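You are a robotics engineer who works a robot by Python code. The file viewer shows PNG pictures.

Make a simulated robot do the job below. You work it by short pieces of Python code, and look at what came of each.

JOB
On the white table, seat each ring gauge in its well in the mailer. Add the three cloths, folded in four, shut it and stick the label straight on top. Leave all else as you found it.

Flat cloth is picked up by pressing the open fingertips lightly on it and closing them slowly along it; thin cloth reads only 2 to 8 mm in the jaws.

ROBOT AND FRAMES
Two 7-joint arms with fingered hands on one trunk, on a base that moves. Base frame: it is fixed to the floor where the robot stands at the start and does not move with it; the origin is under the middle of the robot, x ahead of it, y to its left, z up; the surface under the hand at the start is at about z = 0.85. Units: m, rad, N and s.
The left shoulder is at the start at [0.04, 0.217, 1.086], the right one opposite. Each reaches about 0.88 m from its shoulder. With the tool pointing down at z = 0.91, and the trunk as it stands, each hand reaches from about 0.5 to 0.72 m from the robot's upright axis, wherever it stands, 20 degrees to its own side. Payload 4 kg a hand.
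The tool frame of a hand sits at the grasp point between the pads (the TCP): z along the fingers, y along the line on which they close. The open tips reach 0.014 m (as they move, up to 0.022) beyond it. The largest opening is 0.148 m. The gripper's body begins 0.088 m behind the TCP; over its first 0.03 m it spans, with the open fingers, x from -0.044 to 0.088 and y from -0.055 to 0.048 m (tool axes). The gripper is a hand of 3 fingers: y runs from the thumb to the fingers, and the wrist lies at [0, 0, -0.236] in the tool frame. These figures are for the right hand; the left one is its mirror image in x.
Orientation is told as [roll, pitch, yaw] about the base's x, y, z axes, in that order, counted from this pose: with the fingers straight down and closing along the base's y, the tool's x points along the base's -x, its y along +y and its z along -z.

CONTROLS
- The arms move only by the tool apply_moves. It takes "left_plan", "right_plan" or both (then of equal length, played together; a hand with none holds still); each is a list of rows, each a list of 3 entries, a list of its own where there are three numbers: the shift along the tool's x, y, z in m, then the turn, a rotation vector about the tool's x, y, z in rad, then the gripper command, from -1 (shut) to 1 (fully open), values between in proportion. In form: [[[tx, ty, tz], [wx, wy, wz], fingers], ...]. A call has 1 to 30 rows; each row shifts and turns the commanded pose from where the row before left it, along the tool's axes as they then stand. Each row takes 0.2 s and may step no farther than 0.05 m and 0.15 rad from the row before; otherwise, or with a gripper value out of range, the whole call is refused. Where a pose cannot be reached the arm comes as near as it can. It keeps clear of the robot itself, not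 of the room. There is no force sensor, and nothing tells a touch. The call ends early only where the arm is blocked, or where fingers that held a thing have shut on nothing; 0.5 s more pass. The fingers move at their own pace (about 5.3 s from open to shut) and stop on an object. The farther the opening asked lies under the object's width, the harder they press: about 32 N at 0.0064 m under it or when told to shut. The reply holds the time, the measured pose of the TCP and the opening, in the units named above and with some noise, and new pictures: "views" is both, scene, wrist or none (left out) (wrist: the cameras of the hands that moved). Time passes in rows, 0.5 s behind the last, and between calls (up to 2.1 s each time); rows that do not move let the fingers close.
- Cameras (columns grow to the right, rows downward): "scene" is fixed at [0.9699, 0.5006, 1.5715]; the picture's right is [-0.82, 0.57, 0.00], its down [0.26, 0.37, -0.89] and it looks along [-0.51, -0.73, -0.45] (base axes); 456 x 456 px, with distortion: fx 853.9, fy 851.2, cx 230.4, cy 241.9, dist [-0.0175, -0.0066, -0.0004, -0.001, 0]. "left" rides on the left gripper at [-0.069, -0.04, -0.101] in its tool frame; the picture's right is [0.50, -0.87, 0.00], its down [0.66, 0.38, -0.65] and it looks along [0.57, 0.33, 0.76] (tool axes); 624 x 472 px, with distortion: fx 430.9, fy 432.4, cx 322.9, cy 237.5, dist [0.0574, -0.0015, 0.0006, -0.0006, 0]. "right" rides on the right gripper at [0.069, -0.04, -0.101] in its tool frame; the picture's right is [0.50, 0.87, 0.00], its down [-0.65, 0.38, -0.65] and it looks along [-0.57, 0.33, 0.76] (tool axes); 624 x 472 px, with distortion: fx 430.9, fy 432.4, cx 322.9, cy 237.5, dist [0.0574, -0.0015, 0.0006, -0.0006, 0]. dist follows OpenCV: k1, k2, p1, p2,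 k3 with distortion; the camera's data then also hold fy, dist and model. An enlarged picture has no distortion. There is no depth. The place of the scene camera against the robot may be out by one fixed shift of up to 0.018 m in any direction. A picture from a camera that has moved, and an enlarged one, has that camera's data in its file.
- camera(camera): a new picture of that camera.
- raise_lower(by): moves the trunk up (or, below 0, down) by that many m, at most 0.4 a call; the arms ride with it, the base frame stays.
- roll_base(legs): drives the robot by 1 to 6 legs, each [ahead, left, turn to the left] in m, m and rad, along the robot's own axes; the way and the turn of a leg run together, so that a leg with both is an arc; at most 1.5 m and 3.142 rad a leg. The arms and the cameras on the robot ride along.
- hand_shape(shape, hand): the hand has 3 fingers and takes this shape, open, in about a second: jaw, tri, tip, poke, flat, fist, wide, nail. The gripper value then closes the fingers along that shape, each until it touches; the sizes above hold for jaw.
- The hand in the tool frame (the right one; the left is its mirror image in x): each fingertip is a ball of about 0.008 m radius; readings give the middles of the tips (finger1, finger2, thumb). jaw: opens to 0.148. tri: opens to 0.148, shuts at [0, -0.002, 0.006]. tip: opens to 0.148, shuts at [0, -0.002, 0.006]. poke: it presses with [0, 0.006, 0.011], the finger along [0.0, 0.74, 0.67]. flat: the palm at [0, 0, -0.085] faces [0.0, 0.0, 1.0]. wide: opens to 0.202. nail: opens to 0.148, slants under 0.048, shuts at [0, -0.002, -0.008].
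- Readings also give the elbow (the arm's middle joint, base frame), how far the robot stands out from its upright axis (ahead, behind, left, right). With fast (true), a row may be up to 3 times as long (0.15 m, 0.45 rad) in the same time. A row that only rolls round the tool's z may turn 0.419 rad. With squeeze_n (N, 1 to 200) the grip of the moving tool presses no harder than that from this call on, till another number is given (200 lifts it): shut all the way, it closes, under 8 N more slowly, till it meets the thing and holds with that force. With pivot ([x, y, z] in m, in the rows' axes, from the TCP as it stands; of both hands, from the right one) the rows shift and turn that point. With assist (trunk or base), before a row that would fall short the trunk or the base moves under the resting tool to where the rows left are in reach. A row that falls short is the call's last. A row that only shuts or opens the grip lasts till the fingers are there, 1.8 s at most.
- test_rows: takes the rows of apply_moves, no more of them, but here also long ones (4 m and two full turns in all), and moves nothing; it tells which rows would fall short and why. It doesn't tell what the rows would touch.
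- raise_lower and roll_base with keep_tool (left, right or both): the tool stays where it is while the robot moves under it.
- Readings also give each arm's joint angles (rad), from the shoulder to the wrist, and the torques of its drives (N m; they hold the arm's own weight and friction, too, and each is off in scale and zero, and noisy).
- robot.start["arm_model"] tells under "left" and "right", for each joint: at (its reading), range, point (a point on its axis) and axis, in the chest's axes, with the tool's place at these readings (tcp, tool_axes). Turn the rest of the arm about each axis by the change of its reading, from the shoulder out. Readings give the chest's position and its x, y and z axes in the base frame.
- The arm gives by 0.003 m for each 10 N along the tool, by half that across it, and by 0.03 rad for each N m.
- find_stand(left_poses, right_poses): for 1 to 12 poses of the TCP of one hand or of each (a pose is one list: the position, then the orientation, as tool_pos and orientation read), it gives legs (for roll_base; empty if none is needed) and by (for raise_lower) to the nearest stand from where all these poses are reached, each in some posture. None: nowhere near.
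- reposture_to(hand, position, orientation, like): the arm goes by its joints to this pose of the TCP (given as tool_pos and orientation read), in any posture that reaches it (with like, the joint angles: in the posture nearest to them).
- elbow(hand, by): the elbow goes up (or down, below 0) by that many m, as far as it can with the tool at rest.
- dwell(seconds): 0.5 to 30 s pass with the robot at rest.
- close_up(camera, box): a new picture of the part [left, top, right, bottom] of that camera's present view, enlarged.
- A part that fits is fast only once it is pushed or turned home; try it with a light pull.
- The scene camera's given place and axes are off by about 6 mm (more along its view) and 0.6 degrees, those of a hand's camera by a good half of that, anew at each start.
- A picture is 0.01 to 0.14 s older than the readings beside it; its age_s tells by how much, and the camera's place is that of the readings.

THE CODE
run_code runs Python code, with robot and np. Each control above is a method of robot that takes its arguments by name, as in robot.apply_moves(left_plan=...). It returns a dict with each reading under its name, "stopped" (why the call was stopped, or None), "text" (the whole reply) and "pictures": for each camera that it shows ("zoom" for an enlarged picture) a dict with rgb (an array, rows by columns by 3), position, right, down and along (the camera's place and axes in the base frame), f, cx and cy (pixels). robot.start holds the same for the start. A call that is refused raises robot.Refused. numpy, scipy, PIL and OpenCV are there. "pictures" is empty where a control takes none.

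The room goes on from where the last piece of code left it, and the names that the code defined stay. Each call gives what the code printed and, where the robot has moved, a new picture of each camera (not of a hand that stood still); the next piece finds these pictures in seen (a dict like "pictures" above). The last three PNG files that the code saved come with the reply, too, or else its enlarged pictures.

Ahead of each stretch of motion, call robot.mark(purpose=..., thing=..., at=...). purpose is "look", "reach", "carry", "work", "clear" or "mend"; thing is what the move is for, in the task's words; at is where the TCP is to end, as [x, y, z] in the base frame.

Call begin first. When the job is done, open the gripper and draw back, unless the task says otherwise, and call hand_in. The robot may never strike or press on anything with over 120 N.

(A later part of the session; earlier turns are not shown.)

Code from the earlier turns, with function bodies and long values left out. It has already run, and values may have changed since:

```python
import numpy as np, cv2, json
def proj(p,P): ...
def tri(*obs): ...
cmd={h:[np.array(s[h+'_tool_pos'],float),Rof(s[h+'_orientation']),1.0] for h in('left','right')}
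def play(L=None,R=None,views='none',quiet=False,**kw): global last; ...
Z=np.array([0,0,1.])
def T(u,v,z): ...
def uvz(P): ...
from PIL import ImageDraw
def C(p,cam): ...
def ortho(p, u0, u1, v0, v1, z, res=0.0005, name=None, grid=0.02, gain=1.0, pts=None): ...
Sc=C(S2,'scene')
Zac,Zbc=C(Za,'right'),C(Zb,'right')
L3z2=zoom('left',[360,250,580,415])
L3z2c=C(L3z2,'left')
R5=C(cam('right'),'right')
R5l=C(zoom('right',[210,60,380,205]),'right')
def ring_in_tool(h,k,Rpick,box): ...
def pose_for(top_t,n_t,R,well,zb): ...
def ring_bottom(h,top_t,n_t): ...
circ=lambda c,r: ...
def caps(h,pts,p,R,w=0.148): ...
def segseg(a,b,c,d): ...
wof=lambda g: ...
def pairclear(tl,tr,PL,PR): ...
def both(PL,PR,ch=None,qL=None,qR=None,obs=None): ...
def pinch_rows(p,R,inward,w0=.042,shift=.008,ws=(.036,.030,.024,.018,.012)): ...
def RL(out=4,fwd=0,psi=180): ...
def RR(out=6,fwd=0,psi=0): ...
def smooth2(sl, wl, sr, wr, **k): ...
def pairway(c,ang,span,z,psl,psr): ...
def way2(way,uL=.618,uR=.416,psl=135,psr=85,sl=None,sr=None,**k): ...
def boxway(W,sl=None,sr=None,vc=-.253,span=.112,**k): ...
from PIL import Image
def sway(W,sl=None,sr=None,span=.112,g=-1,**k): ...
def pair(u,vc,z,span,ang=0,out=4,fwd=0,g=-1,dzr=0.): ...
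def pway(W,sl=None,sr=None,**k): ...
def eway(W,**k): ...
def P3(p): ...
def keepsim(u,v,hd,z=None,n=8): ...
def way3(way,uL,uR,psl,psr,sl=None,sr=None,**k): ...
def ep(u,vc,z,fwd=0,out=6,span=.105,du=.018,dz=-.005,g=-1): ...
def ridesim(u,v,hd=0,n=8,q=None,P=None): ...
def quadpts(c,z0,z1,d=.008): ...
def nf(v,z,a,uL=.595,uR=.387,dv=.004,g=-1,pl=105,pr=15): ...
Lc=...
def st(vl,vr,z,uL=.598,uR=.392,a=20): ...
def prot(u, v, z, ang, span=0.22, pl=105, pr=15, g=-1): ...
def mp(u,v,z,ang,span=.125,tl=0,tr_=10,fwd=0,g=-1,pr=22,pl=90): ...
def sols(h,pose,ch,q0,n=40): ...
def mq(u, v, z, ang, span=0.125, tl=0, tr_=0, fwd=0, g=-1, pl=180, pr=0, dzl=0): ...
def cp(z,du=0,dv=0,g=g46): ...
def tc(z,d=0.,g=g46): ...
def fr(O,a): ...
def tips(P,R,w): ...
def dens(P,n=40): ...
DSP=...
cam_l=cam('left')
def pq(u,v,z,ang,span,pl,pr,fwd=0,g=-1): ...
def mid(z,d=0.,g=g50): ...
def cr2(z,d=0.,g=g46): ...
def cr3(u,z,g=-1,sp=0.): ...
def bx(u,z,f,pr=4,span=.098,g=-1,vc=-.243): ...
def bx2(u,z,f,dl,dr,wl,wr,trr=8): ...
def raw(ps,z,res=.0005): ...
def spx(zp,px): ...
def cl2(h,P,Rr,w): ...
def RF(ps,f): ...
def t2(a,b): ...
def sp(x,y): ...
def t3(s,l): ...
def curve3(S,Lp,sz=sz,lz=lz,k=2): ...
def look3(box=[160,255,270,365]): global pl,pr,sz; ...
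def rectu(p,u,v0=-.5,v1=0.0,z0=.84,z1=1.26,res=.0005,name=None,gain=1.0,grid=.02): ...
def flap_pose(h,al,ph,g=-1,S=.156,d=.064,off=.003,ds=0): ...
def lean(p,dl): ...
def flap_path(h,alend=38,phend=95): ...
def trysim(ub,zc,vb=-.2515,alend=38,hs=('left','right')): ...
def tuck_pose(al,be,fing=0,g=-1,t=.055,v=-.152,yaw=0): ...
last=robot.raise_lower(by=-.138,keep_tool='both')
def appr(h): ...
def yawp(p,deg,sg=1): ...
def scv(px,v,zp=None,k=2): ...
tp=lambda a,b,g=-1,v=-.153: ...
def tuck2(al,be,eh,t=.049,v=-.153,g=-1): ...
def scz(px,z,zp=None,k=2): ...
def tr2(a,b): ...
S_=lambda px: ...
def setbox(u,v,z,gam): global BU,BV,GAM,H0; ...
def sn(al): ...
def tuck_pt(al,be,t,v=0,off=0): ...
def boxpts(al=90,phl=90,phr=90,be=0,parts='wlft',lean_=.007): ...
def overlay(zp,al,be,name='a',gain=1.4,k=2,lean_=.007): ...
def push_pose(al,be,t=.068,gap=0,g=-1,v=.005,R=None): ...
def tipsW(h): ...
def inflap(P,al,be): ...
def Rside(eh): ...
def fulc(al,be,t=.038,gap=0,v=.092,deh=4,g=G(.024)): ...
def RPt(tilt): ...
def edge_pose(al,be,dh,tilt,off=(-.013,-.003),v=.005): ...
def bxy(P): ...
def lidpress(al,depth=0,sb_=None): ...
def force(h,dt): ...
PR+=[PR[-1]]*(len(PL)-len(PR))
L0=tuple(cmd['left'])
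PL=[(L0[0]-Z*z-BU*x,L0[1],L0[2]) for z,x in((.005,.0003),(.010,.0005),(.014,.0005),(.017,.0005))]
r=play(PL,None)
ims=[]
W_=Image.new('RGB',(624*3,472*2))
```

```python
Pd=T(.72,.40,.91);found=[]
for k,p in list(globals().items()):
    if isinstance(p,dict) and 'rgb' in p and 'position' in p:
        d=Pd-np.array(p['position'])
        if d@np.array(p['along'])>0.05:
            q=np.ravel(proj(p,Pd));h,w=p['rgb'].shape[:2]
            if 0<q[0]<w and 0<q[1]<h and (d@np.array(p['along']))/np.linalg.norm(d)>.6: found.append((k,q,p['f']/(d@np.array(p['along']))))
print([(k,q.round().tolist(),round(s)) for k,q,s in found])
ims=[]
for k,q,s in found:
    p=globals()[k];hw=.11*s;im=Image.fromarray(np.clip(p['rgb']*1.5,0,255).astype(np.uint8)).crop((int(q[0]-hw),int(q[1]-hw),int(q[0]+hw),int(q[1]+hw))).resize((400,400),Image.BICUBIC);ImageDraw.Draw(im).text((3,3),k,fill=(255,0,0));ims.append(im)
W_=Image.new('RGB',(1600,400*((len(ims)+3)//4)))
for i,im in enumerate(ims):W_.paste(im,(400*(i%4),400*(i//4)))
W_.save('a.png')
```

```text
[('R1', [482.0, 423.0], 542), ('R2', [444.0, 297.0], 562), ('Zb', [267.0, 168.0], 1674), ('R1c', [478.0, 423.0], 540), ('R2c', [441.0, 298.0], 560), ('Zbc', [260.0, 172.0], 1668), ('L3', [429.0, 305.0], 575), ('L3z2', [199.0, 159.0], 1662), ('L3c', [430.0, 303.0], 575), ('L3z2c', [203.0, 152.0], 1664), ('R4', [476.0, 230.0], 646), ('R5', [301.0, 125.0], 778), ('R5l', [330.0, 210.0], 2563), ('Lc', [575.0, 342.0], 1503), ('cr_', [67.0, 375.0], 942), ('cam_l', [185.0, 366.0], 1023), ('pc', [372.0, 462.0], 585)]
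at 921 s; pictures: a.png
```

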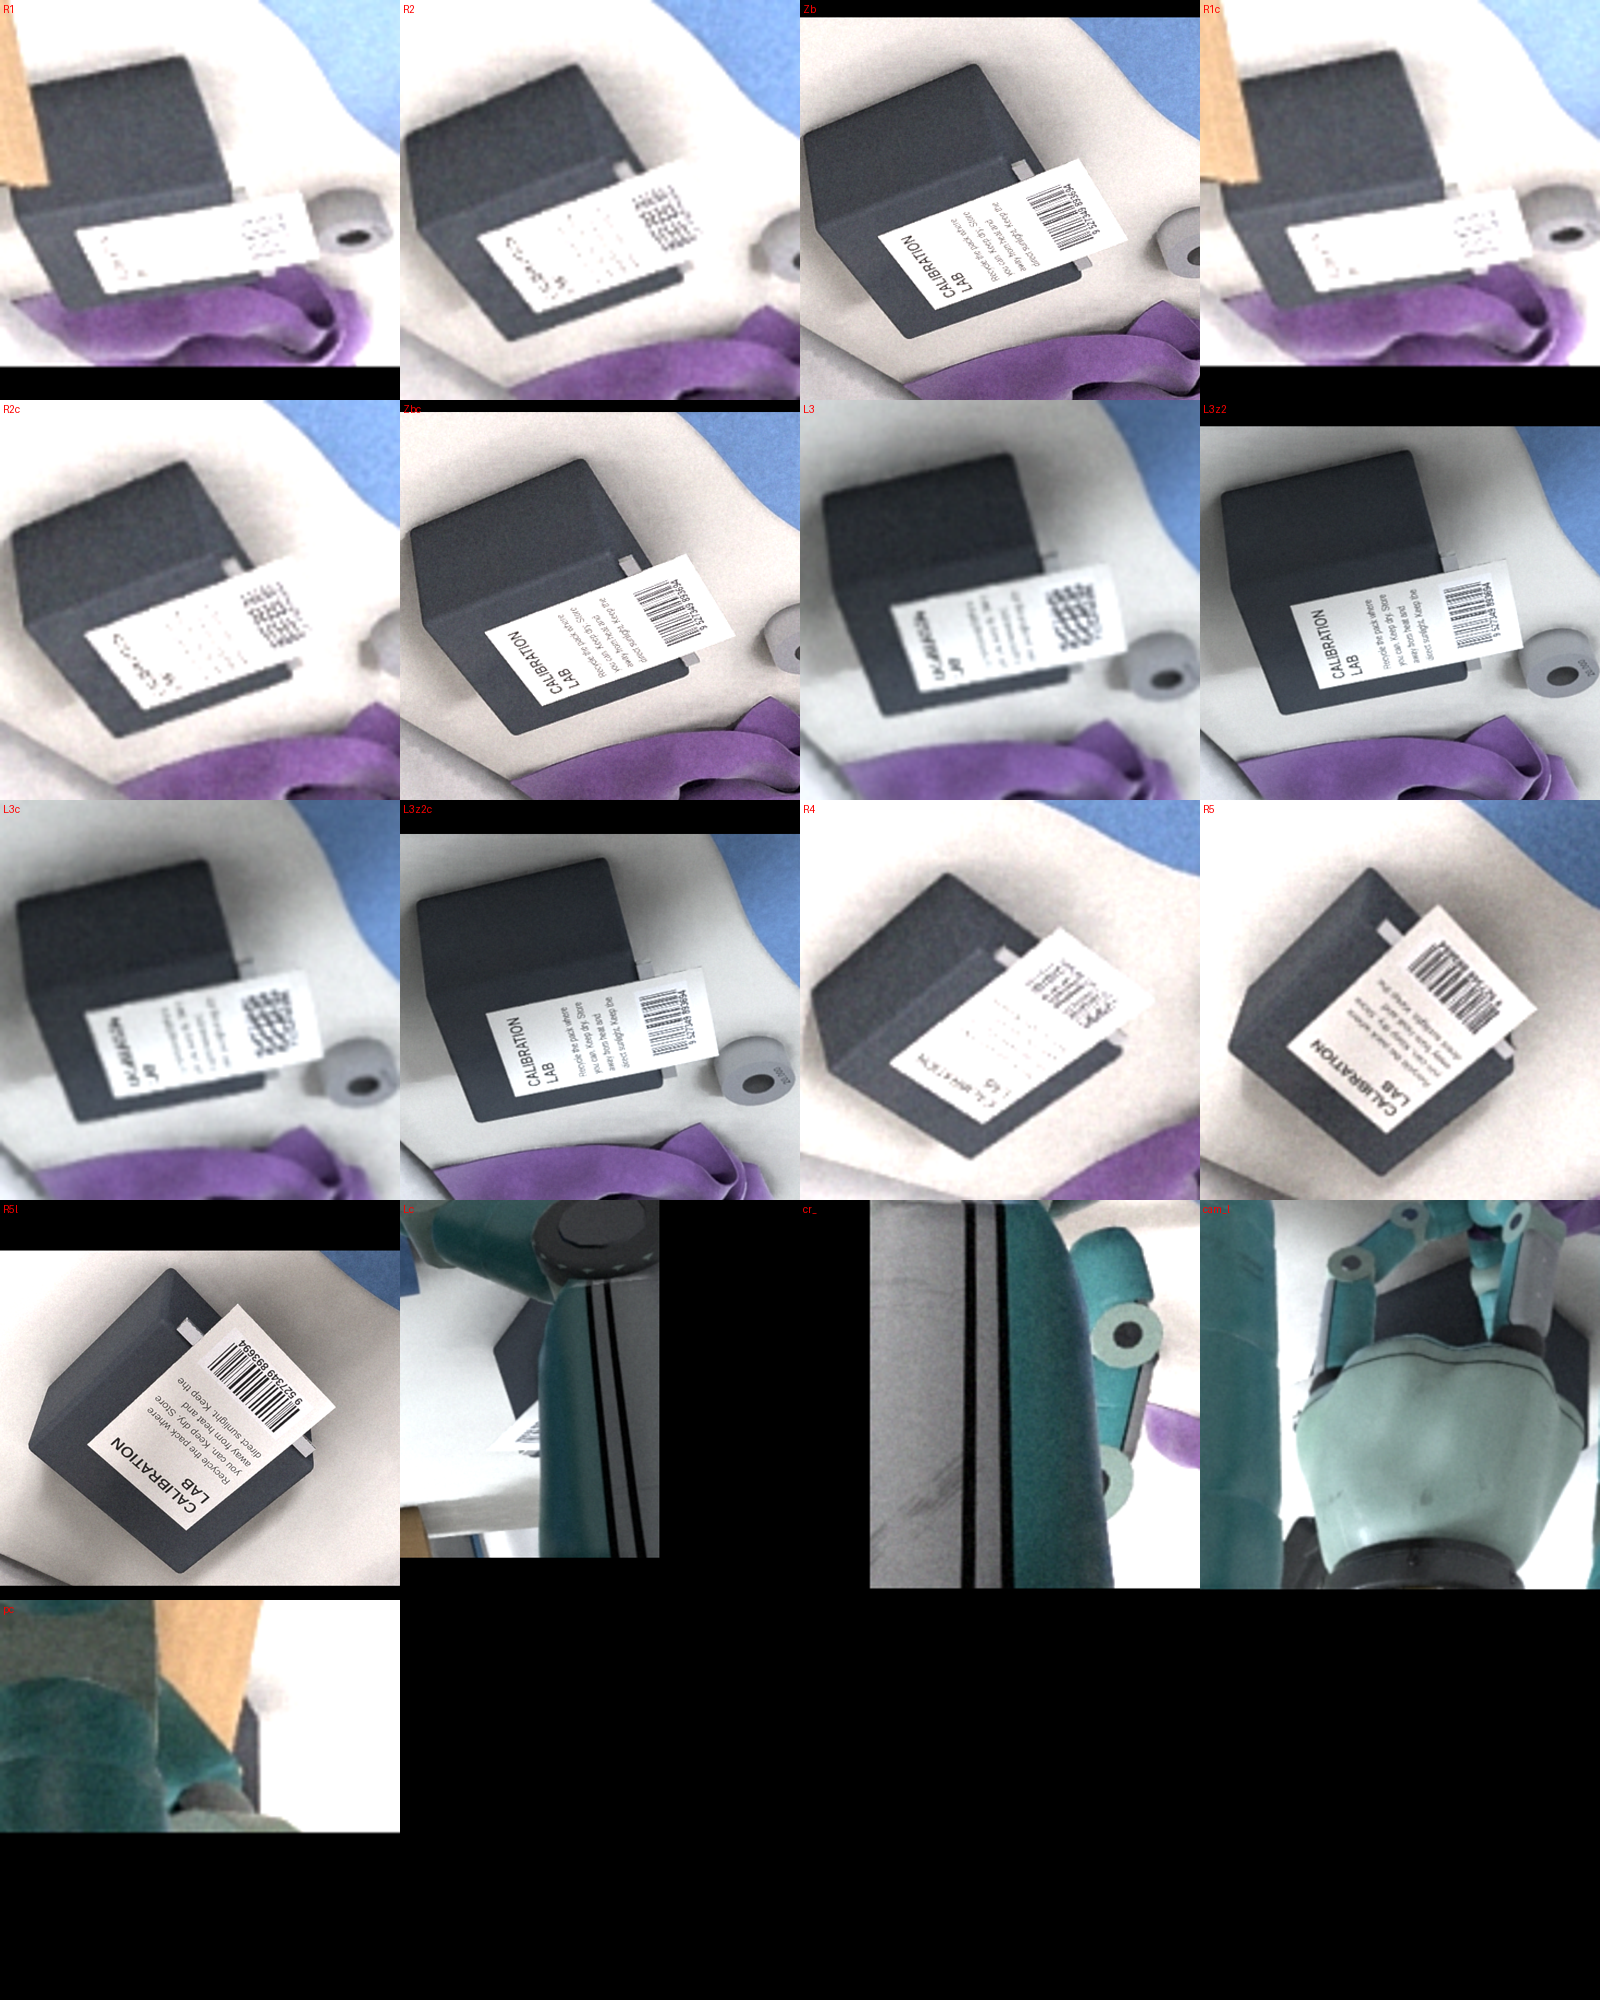

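```python
fd={k:(q,s) for k,q,s in found}
def cp(k,xy):
    q,s=fd[k];hw=.11*s;x0,y0,x1,y1=int(q[0]-hw),int(q[1]-hw),int(q[0]+hw),int(q[1]+hw)
    return np.array([x0+xy[0]/400*(x1-x0)-.5,y0+xy[1]/400*(y1-y0)-.5])
R5lc=C(R5l,'right')
LC={}
for nm,a,b,c in(('farR',(85,232),(86,214),(88,244)),('farL',(142,306),(116,297),(186,330)),('nearR',(286,154),(303,167),(238,104)),('nearL',(335,236),(319,256),(336,207))):
    r=tri((Zbc,cp('Zbc',a)),(L3z2c,cp('L3z2c',b)),(R5lc,cp('R5l',c)));LC[nm]=r[0];print(nm,uvz(r[0]),np.round(r[1],4))
print(np.linalg.norm(LC['farR']-LC['nearR']),np.linalg.norm(LC['farL']-LC['nearL']),np.linalg.norm(LC['farR']-LC['farL']),np.linalg.norm(LC['nearR']-LC['nearL']))
zl_=np.mean([p[2] for p in LC.values()])
ortho(R5lc,.62,.86,.30,.52,zl_,res=.00025,name='a',gain=1.8);ortho(Zbc,.62,.86,.30,.52,zl_,res=.00025,name='b',gain=1.8)
Image.fromarray(np.clip(L3z2['rgb']*2.2,0,255).astype(np.uint8)).crop((40,0,400,330)).resize((1080,990),Image.BICUBIC).save('c.png')
```

```text
farR [0.7682 0.3565 0.9248] [0.0009 0.0016 0.0024]
farL [0.7898 0.4293 0.9255] [0.0012 0.0012 0.0024]
nearR [0.658  0.3882 0.9253] [0.0011 0.0011 0.0021]
nearL [0.6799 0.4614 0.9253] [0.0014 0.0013 0.0026]
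0.11469815470314064 0.1144192148161247 0.07597644461710037 0.07648247680447248
at 921 s; pictures: a.png, b.png, c.png
```

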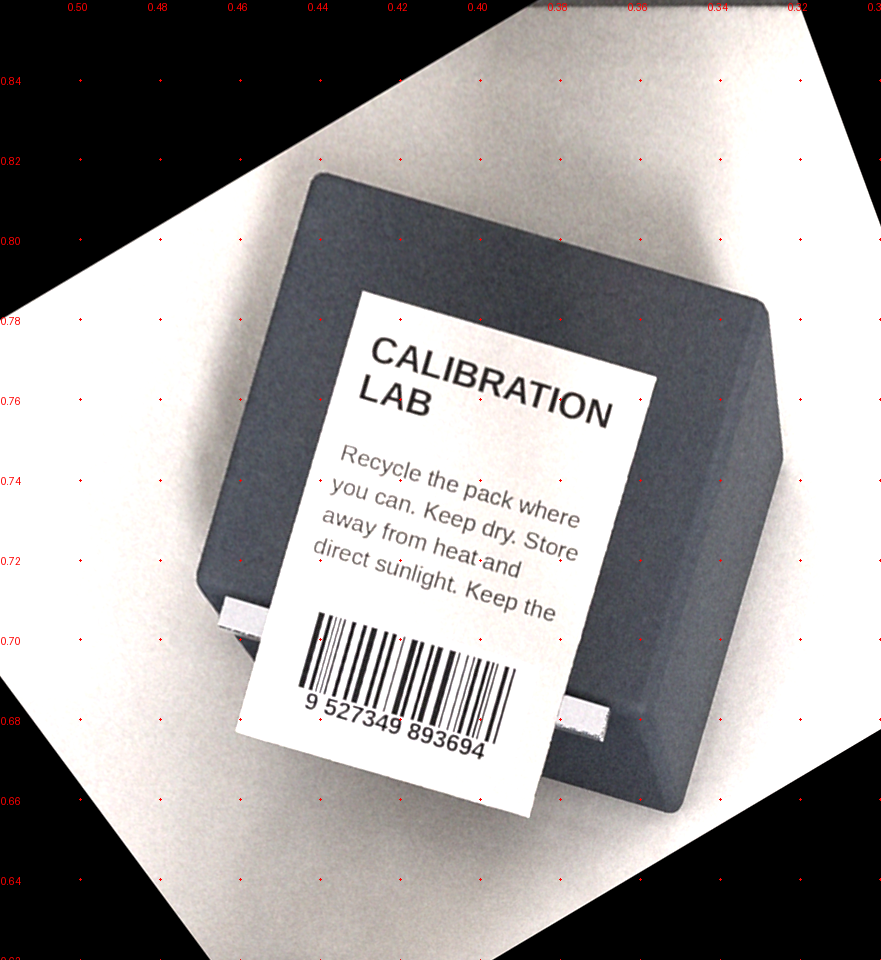

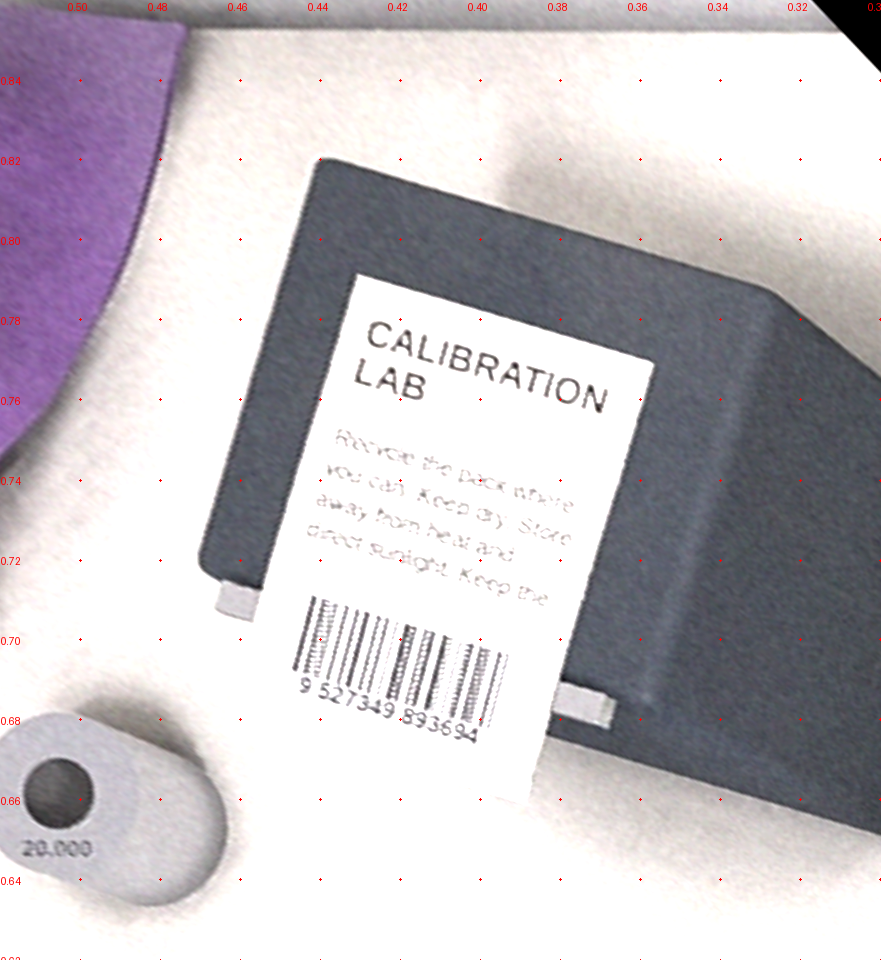

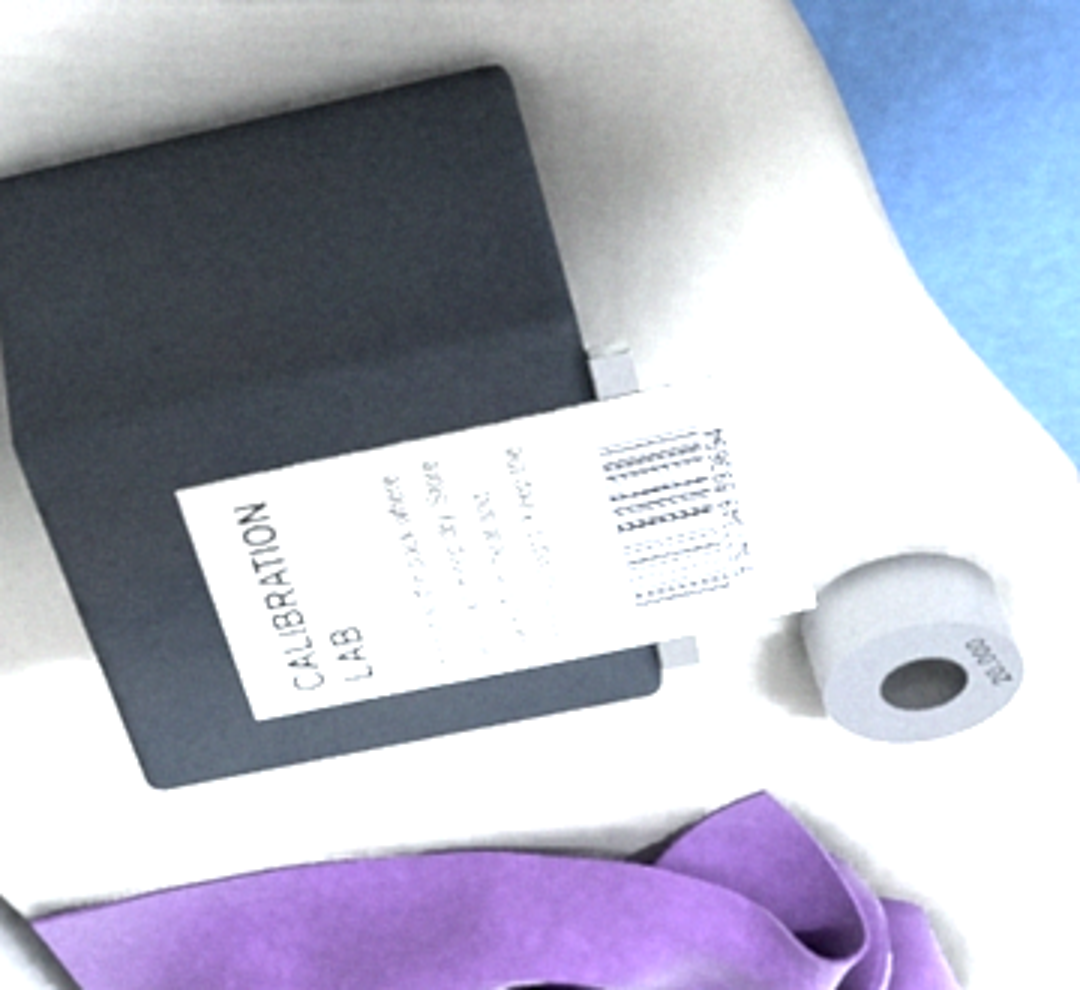

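```python
import inspect
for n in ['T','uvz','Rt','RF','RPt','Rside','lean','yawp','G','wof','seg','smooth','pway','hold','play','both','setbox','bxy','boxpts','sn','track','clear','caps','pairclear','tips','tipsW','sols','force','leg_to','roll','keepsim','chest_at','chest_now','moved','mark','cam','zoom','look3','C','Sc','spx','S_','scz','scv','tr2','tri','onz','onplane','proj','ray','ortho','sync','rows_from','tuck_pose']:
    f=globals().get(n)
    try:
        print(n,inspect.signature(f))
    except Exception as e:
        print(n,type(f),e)
print(type(DSP), np.shape(DSP))
print(LC)
print(cmd)
print({k:v for k,v in last.items() if k not in('pictures','text')})
```

```text
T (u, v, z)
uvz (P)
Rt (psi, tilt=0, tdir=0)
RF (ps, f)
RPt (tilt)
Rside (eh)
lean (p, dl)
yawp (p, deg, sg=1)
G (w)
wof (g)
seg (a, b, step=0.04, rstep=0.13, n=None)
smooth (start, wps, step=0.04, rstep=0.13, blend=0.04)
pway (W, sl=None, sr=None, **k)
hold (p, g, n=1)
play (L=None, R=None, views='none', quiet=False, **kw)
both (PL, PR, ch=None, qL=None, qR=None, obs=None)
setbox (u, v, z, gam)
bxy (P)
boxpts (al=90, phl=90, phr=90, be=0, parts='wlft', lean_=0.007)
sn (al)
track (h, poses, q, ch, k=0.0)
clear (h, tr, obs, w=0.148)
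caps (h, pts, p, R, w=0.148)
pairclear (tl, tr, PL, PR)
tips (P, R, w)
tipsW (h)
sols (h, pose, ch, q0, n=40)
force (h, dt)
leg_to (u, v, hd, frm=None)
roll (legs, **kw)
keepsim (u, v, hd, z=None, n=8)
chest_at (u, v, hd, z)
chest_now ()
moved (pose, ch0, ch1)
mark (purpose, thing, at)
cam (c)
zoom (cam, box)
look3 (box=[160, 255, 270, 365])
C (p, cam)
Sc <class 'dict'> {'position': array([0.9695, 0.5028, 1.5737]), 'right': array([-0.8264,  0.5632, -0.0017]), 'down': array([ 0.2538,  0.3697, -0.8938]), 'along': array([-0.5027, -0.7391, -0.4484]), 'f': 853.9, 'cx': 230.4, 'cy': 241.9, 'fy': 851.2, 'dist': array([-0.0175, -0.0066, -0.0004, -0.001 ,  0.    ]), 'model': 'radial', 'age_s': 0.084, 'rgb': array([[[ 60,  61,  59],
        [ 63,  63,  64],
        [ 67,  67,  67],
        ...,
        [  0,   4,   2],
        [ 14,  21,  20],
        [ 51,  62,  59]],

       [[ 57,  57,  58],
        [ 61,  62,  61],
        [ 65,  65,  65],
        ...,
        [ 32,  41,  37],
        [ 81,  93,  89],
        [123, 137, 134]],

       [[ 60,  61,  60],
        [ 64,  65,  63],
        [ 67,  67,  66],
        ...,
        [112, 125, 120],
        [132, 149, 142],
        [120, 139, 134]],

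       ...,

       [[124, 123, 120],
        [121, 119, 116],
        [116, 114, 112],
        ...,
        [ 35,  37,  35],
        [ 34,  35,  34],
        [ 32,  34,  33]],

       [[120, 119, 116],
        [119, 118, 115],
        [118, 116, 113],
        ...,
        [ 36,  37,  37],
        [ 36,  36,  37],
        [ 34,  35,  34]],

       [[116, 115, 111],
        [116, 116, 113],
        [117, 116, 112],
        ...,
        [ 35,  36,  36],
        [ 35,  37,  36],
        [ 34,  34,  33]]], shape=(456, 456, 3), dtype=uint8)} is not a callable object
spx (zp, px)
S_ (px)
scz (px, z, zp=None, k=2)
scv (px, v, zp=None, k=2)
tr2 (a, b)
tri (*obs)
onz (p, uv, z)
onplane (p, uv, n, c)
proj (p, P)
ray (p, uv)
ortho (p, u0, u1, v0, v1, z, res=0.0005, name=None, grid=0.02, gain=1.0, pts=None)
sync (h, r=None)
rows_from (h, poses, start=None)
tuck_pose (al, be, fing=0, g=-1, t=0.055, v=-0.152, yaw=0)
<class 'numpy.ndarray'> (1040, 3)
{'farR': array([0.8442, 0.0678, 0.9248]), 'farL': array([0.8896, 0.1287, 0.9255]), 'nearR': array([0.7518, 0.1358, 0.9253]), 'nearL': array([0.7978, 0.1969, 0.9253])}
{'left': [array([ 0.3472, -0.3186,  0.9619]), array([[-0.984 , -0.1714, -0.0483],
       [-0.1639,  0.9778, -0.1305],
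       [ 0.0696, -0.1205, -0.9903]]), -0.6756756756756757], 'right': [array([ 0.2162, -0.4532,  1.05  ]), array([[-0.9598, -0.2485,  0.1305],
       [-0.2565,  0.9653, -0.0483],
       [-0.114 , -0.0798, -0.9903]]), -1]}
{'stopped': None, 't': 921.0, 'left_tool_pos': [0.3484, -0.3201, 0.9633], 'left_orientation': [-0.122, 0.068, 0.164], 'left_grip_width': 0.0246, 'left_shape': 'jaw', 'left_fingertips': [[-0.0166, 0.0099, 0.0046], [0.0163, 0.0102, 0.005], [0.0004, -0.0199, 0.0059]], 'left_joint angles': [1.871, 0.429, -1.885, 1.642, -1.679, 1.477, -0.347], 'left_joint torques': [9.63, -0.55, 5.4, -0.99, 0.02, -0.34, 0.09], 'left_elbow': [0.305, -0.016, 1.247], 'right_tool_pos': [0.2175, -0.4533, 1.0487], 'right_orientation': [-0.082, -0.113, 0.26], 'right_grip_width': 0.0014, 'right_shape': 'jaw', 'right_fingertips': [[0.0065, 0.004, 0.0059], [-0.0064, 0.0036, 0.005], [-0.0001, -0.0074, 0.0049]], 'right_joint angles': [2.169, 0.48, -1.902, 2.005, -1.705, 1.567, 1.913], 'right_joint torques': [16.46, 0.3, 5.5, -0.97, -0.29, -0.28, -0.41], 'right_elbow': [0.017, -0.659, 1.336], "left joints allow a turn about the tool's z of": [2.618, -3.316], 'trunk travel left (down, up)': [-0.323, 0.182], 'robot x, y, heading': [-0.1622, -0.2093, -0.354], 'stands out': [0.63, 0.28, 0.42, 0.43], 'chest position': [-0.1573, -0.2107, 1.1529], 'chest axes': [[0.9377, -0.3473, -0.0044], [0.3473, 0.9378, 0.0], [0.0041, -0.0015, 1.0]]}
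at 921 s; pictures: none, as the robot has not moved
```

```python
look3()
```

```text
at 921 s; pictures: a.png, b.png, c.png
```

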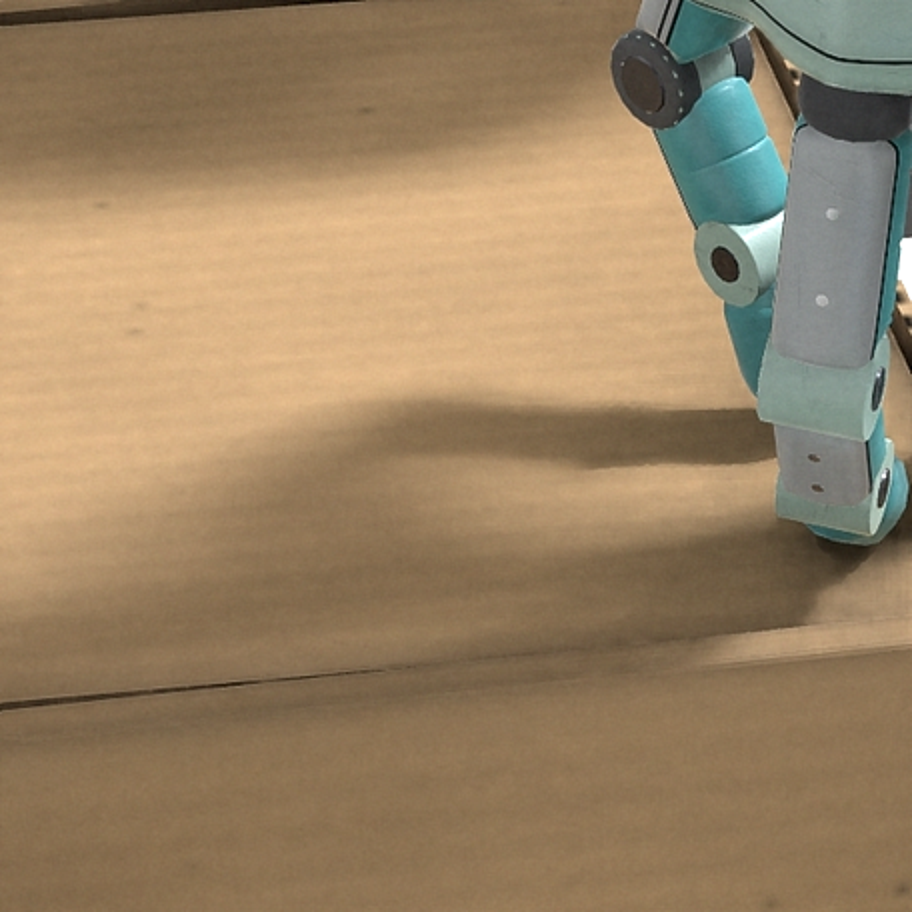

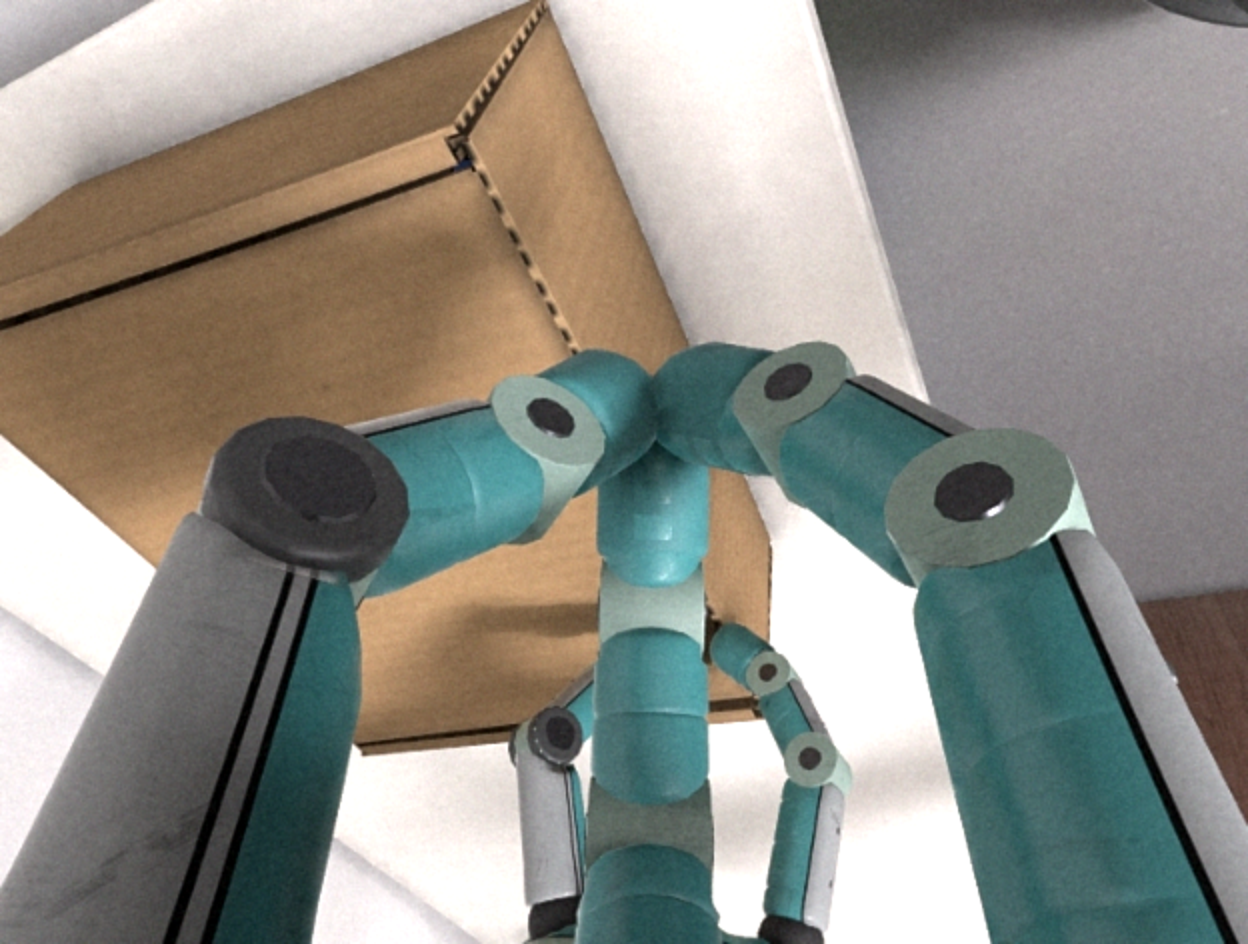

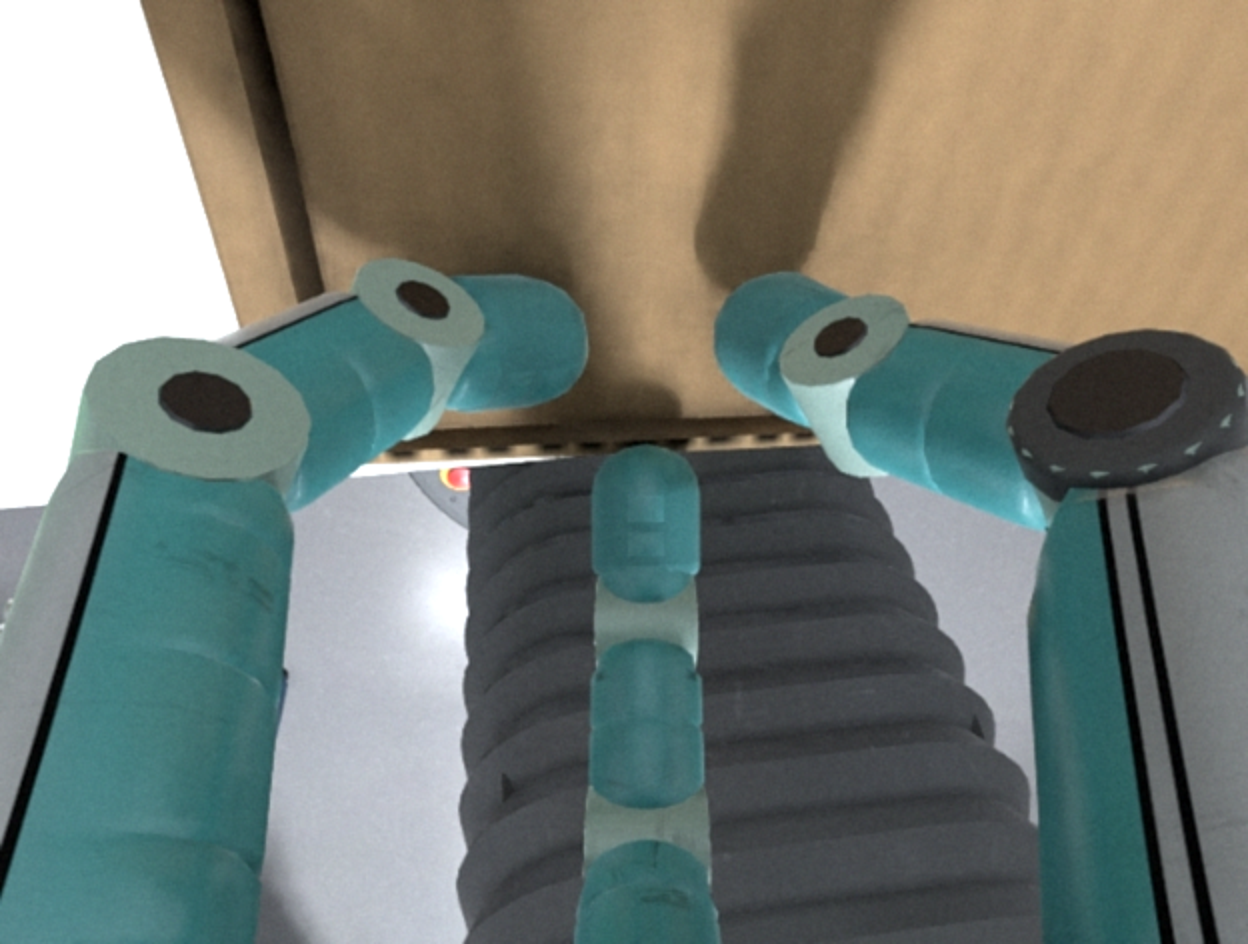

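```python
import os
print(sorted(os.listdir('.')))
def ispic(x): return isinstance(x,dict) and 'rgb' in x and 'position' in x
lab=np.mean(list(LC.values()),0)
for k,v in list(globals().items()):
    items=[]
    if ispic(v): items=[(k,v)]
    elif isinstance(v,dict):
        items=[(k+'.'+str(a),b) for a,b in v.items() if ispic(b)]
        if 'pictures' in v and isinstance(v['pictures'],dict): items+=[(k+'.p.'+a,b) for a,b in v['pictures'].items() if ispic(b)]
    elif isinstance(v,list): items=[(k+str([i]),b) for i,b in enumerate(v) if ispic(b)]
    for nm,p in items:
        c=(lab-np.array(p['position']))@np.c_[p['right'],p['down'],p['along']]
        if c[2]>0:
            x,y=c[0]/c[2]*p['f']+p['cx'],c[1]/c[2]*p['f']+p['cy']
            if 0<x<p['rgb'].shape[1] and 0<y<p['rgb'].shape[0]: print(nm,p['rgb'].shape,round(x),round(y),uvz(p['position']).round(3),round(c[2],3))
```

```text
['.link', '.mark', '.new', '.shown', 'L2.png', 'R2.png', 'S2.png', 'a.png', 'a_left.png', 'a_right.png', 'a_scene.png', 'b.png', 'c.png', 'h0.png', 'h1.png', 'l0.png', 'l1.png', 'left0.png', 'now.json', 'o.png', 'o1.png', 'o2.png', 'pics', 'printed.txt', 'r0.png', 'r1.png', 'right0.png', 'scene0.png', 'z1.png', 'z2.png', 'z3.png', 'zl.png', 'zr.png']
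R1 (472, 624, 3) 482 429 [ 0.449 -0.38   1.292] 0.79
R2 (472, 624, 3) 446 306 [ 0.418 -0.14   1.423] 0.762
Zb (471, 624, 3) 276 197 [ 0.418 -0.14   1.423] 0.762
R1c (472, 624, 3) 478 430 [ 0.448 -0.382  1.292] 0.793
R2c (472, 624, 3) 444 307 [ 0.416 -0.141  1.423] 0.764
p (472, 624, 3) 371 468 [ 0.346 -0.328  1.049] 0.735
Zbc (471, 624, 3) 269 201 [ 0.416 -0.141  1.423] 0.764
L3 (472, 624, 3) 430 315 [ 0.536 -0.177  1.403] 0.745
L3z2 (471, 624, 3) 205 189 [ 0.536 -0.177  1.403] 0.745
L3c (472, 624, 3) 432 313 [ 0.538 -0.175  1.404] 0.744
L3z2c (471, 624, 3) 209 182 [ 0.538 -0.175  1.404] 0.744
R4 (472, 624, 3) 481 239 [0.403 0.031 1.424] 0.66
R5 (472, 624, 3) 305 137 [0.487 0.297 1.423] 0.548
R5l (471, 624, 3) 344 247 [0.487 0.297 1.423] 0.548
Lc (472, 624, 3) 589 356 [0.623 0.707 1.011] 0.27
cr_ (472, 624, 3) 71 388 [0.229 0.165 0.968] 0.457
cam_l (472, 624, 3) 193 376 [0.538 0.755 1.136] 0.408
pc (472, 624, 3) 371 468 [ 0.346 -0.328  1.049] 0.735
R5lc (471, 624, 3) 340 251 [0.485 0.296 1.423] 0.549
at 921 s; pictures: none, as the robot has not moved
```

```python
Image.fromarray(R5l['rgb']).resize((1248,942)).save('a.png')
Image.fromarray(cam_l['rgb']).resize((1248,944)).save('b.png')
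Image.fromarray(Lc['rgb']).resize((1248,944)).save('c.png')
print(len(os.listdir('pics')),sorted(os.listdir('pics'))[:10])
```

```text
2704 ['000_left.json', '000_left.png', '000_right.json', '000_right.png', '000_scene.json', '000_scene.png', '001_left.json', '001_left.png', '001_right.json', '001_right.png']
at 921 s; pictures: a.png, b.png, c.png
```

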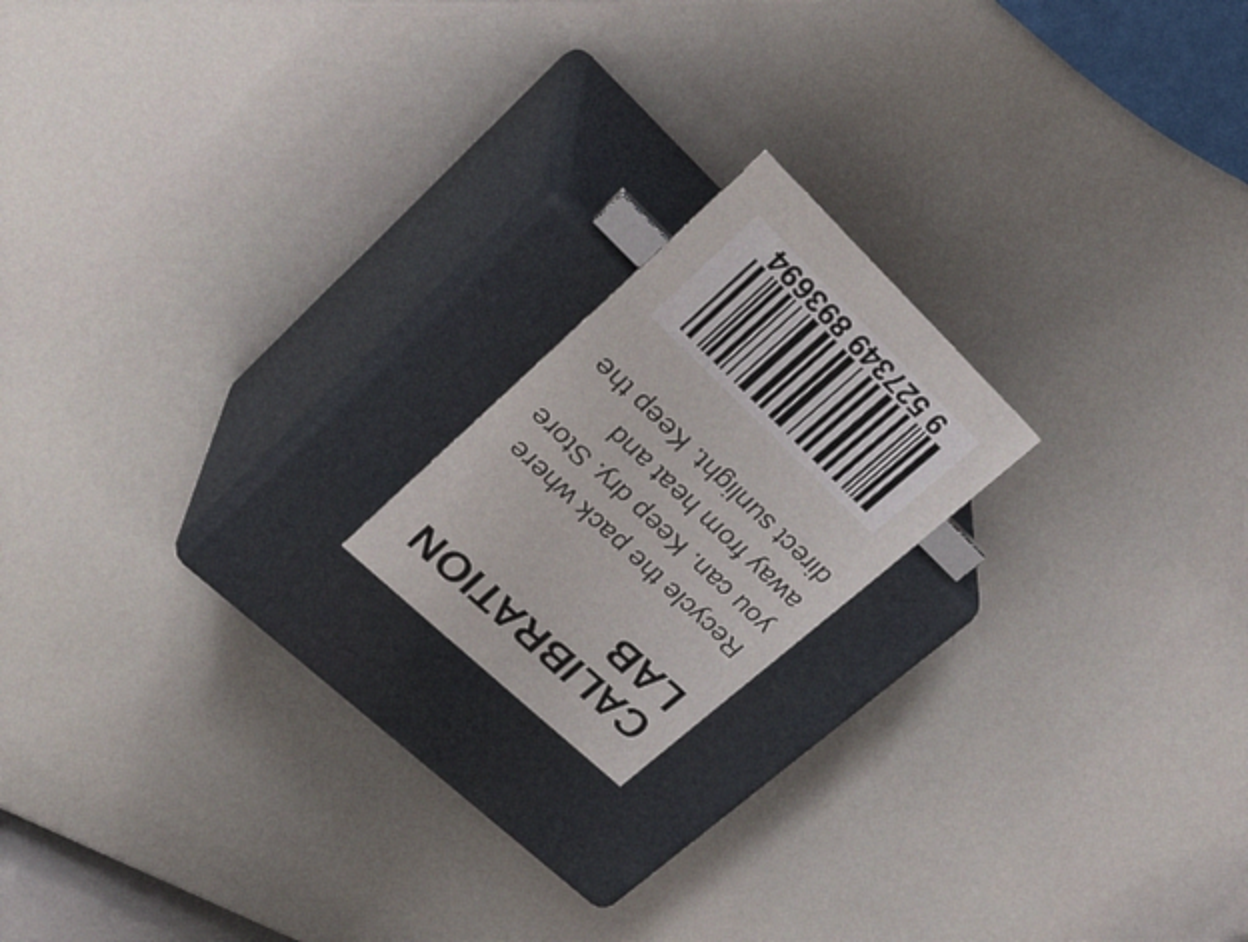

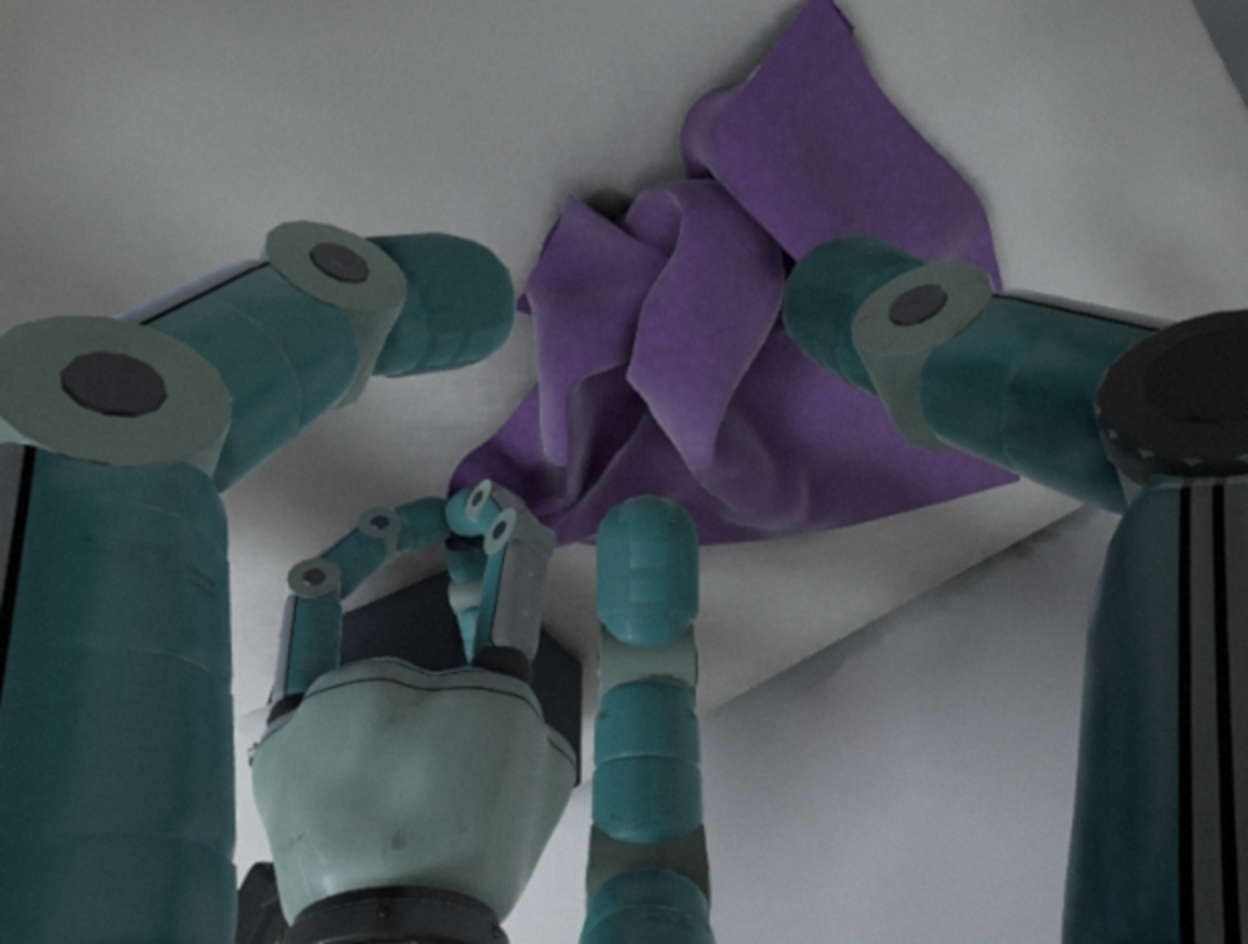

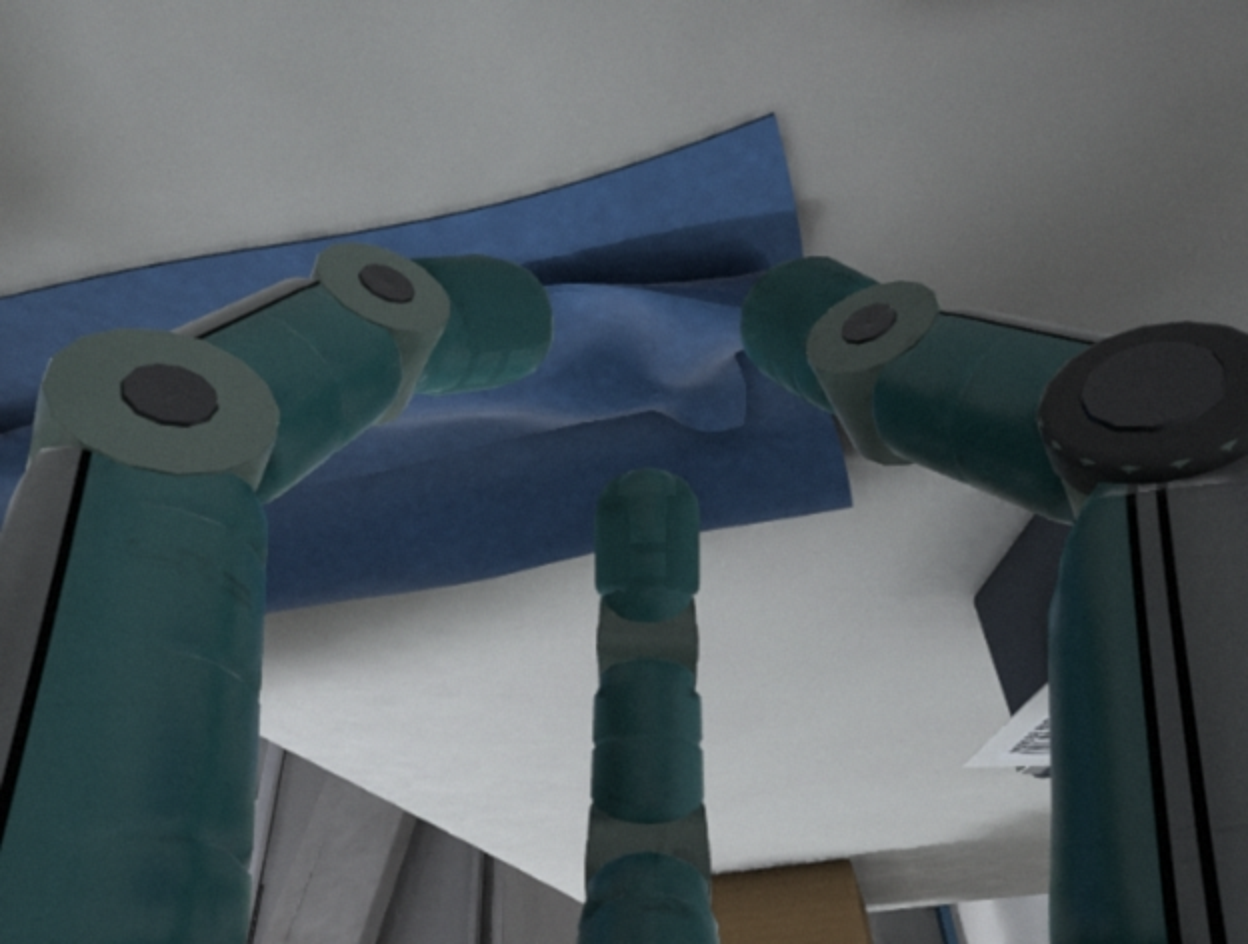

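```python
import json,glob
res=[]
for f in sorted(glob.glob('pics/*.json'),key=lambda s:int(os.path.basename(s).split('_')[0])):
    if 'scene' in f: continue
    p=json.load(open(f))
    if 'position' not in p: continue
    c=(lab-np.array(p['position']))@np.c_[p['right'],p['down'],p['along']]
    if c[2]>0:
        x,y=c[0]/c[2]*p['f']+p['cx'],c[1]/c[2]*p['f']+p['cy']
        if 10<x<614 and 10<y<462: res.append((f,round(x),round(y),uvz(p['position']).round(2),round(c[2],2),round(p['f'])))
print(len(res))
seenp=[];sel=[]
for r_ in res:
    if r_[4]<.6 and all(np.linalg.norm(r_[3]-s)>.015 for s in seenp): seenp.append(r_[3]);sel.append(r_)
for s in sel:print(s)
```

```text
126
('pics/103_right.json', 306, 136, array([0.49, 0.3 , 1.42]), np.float64(0.55), 431)
('pics/176_right.json', 136, 417, array([0.35, 0.14, 1.14]), np.float64(0.44), 431)
('pics/204_right.json', 426, 454, array([ 0.4 , -0.13,  1.11]), np.float64(0.57), 431)
('pics/258_right.json', 451, 382, array([ 0.35, -0.03,  1.2 ]), np.float64(0.58), 431)
('pics/307_right.json', 390, 398, array([0.35, 0.03, 1.09]), np.float64(0.52), 431)
('pics/431_right.json', 492, 455, array([0.43, 0.04, 1.07]), np.float64(0.42), 431)
('pics/442_right.json', 423, 365, array([0.37, 0.03, 1.2 ]), np.float64(0.55), 431)
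('pics/456_left.json', 399, 284, array([0.47, 0.5 , 1.16]), np.float64(0.35), 431)
('pics/457_right.json', 349, 317, array([0.47, 0.22, 1.16]), np.float64(0.39), 431)
('pics/475_left.json', 603, 144, array([0.62, 0.64, 0.99]), np.float64(0.22), 431)
('pics/479_left.json', 587, 361, array([0.62, 0.71, 1.01]), np.float64(0.27), 431)
('pics/492_left.json', 444, 306, array([0.59, 0.69, 1.17]), np.float64(0.38), 431)
('pics/495_left.json', 476, 455, array([0.22, 0.38, 1.12]), np.float64(0.46), 431)
('pics/505_right.json', 73, 388, array([0.23, 0.17, 0.97]), np.float64(0.46), 431)
('pics/521_left.json', 576, 189, array([0.53, 0.41, 1.06]), np.float64(0.2), 431)
('pics/521_right.json', 437, 429, array([0.52, 0.07, 1.06]), np.float64(0.37), 431)
('pics/525_right.json', 520, 436, array([0.52, 0.07, 1.04]), np.float64(0.34), 431)
('pics/525_left.json', 608, 103, array([0.57, 0.4 , 1.04]), np.float64(0.15), 431)
('pics/548_right.json', 75, 392, array([0.25, 0.17, 0.96]), np.float64(0.44), 431)
('pics/551_right.json', 90, 411, array([0.3 , 0.18, 0.93]), np.float64(0.4), 431)
('pics/553_right.json', 80, 402, array([0.27, 0.18, 0.94]), np.float64(0.42), 431)
('pics/554_right.json', 93, 384, array([0.27, 0.18, 0.98]), np.float64(0.43), 431)
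('pics/573_left.json', 246, 331, array([0.53, 0.66, 1.16]), np.float64(0.38), 431)
('pics/574_right.json', 33, 215, array([0.48, 0.28, 1.16]), np.float64(0.3), 431)
('pics/576_left.json', 79, 379, array([0.65, 0.68, 1.06]), np.float64(0.26), 431)
('pics/593_left.json', 145, 454, array([0.67, 0.68, 1.02]), np.float64(0.25), 431)
('pics/602_right.json', 69, 207, array([0.51, 0.28, 1.16]), np.float64(0.29), 431)
('pics/609_left.json', 133, 389, array([0.51, 0.71, 1.07]), np.float64(0.35), 431)
('pics/615_left.json', 193, 376, array([0.54, 0.76, 1.14]), np.float64(0.41), 431)
('pics/622_left.json', 422, 364, array([0.55, 0.66, 1.12]), np.float64(0.34), 431)
('pics/637_left.json', 358, 316, array([0.3 , 0.52, 1.28]), np.float64(0.56), 431)
('pics/648_left.json', 582, 317, array([0.36, 0.36, 1.16]), np.float64(0.37), 431)
('pics/653_right.json', 130, 441, array([0.24, 0.08, 1.02]), np.float64(0.5), 431)
at 921 s; pictures: none, as the robot has not moved
```

```python
tiles=[]
for s in sel:
    im=Image.open(s[0].replace('.json','.png')).convert('RGB');r_=int(.11/s[4]*431)
    t=im.crop((s[1]-r_,s[2]-r_,s[1]+r_,s[2]+r_)).resize((310,310),Image.BICUBIC)
    t=Image.fromarray(np.clip(np.array(t)*1.5,0,255).astype(np.uint8));ImageDraw.Draw(t).text((3,3),s[0][5:],fill=(255,0,0));tiles.append(t)
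for k,nm in enumerate('abc'):
    M=Image.new('RGB',(1240,930))
    for i,t in enumerate(tiles[k*12:k*12+12]):M.paste(t,(i%4*310,i//4*310))
    M.save(nm+'.png')
```

```text
at 921 s; pictures: a.png, b.png, c.png
```

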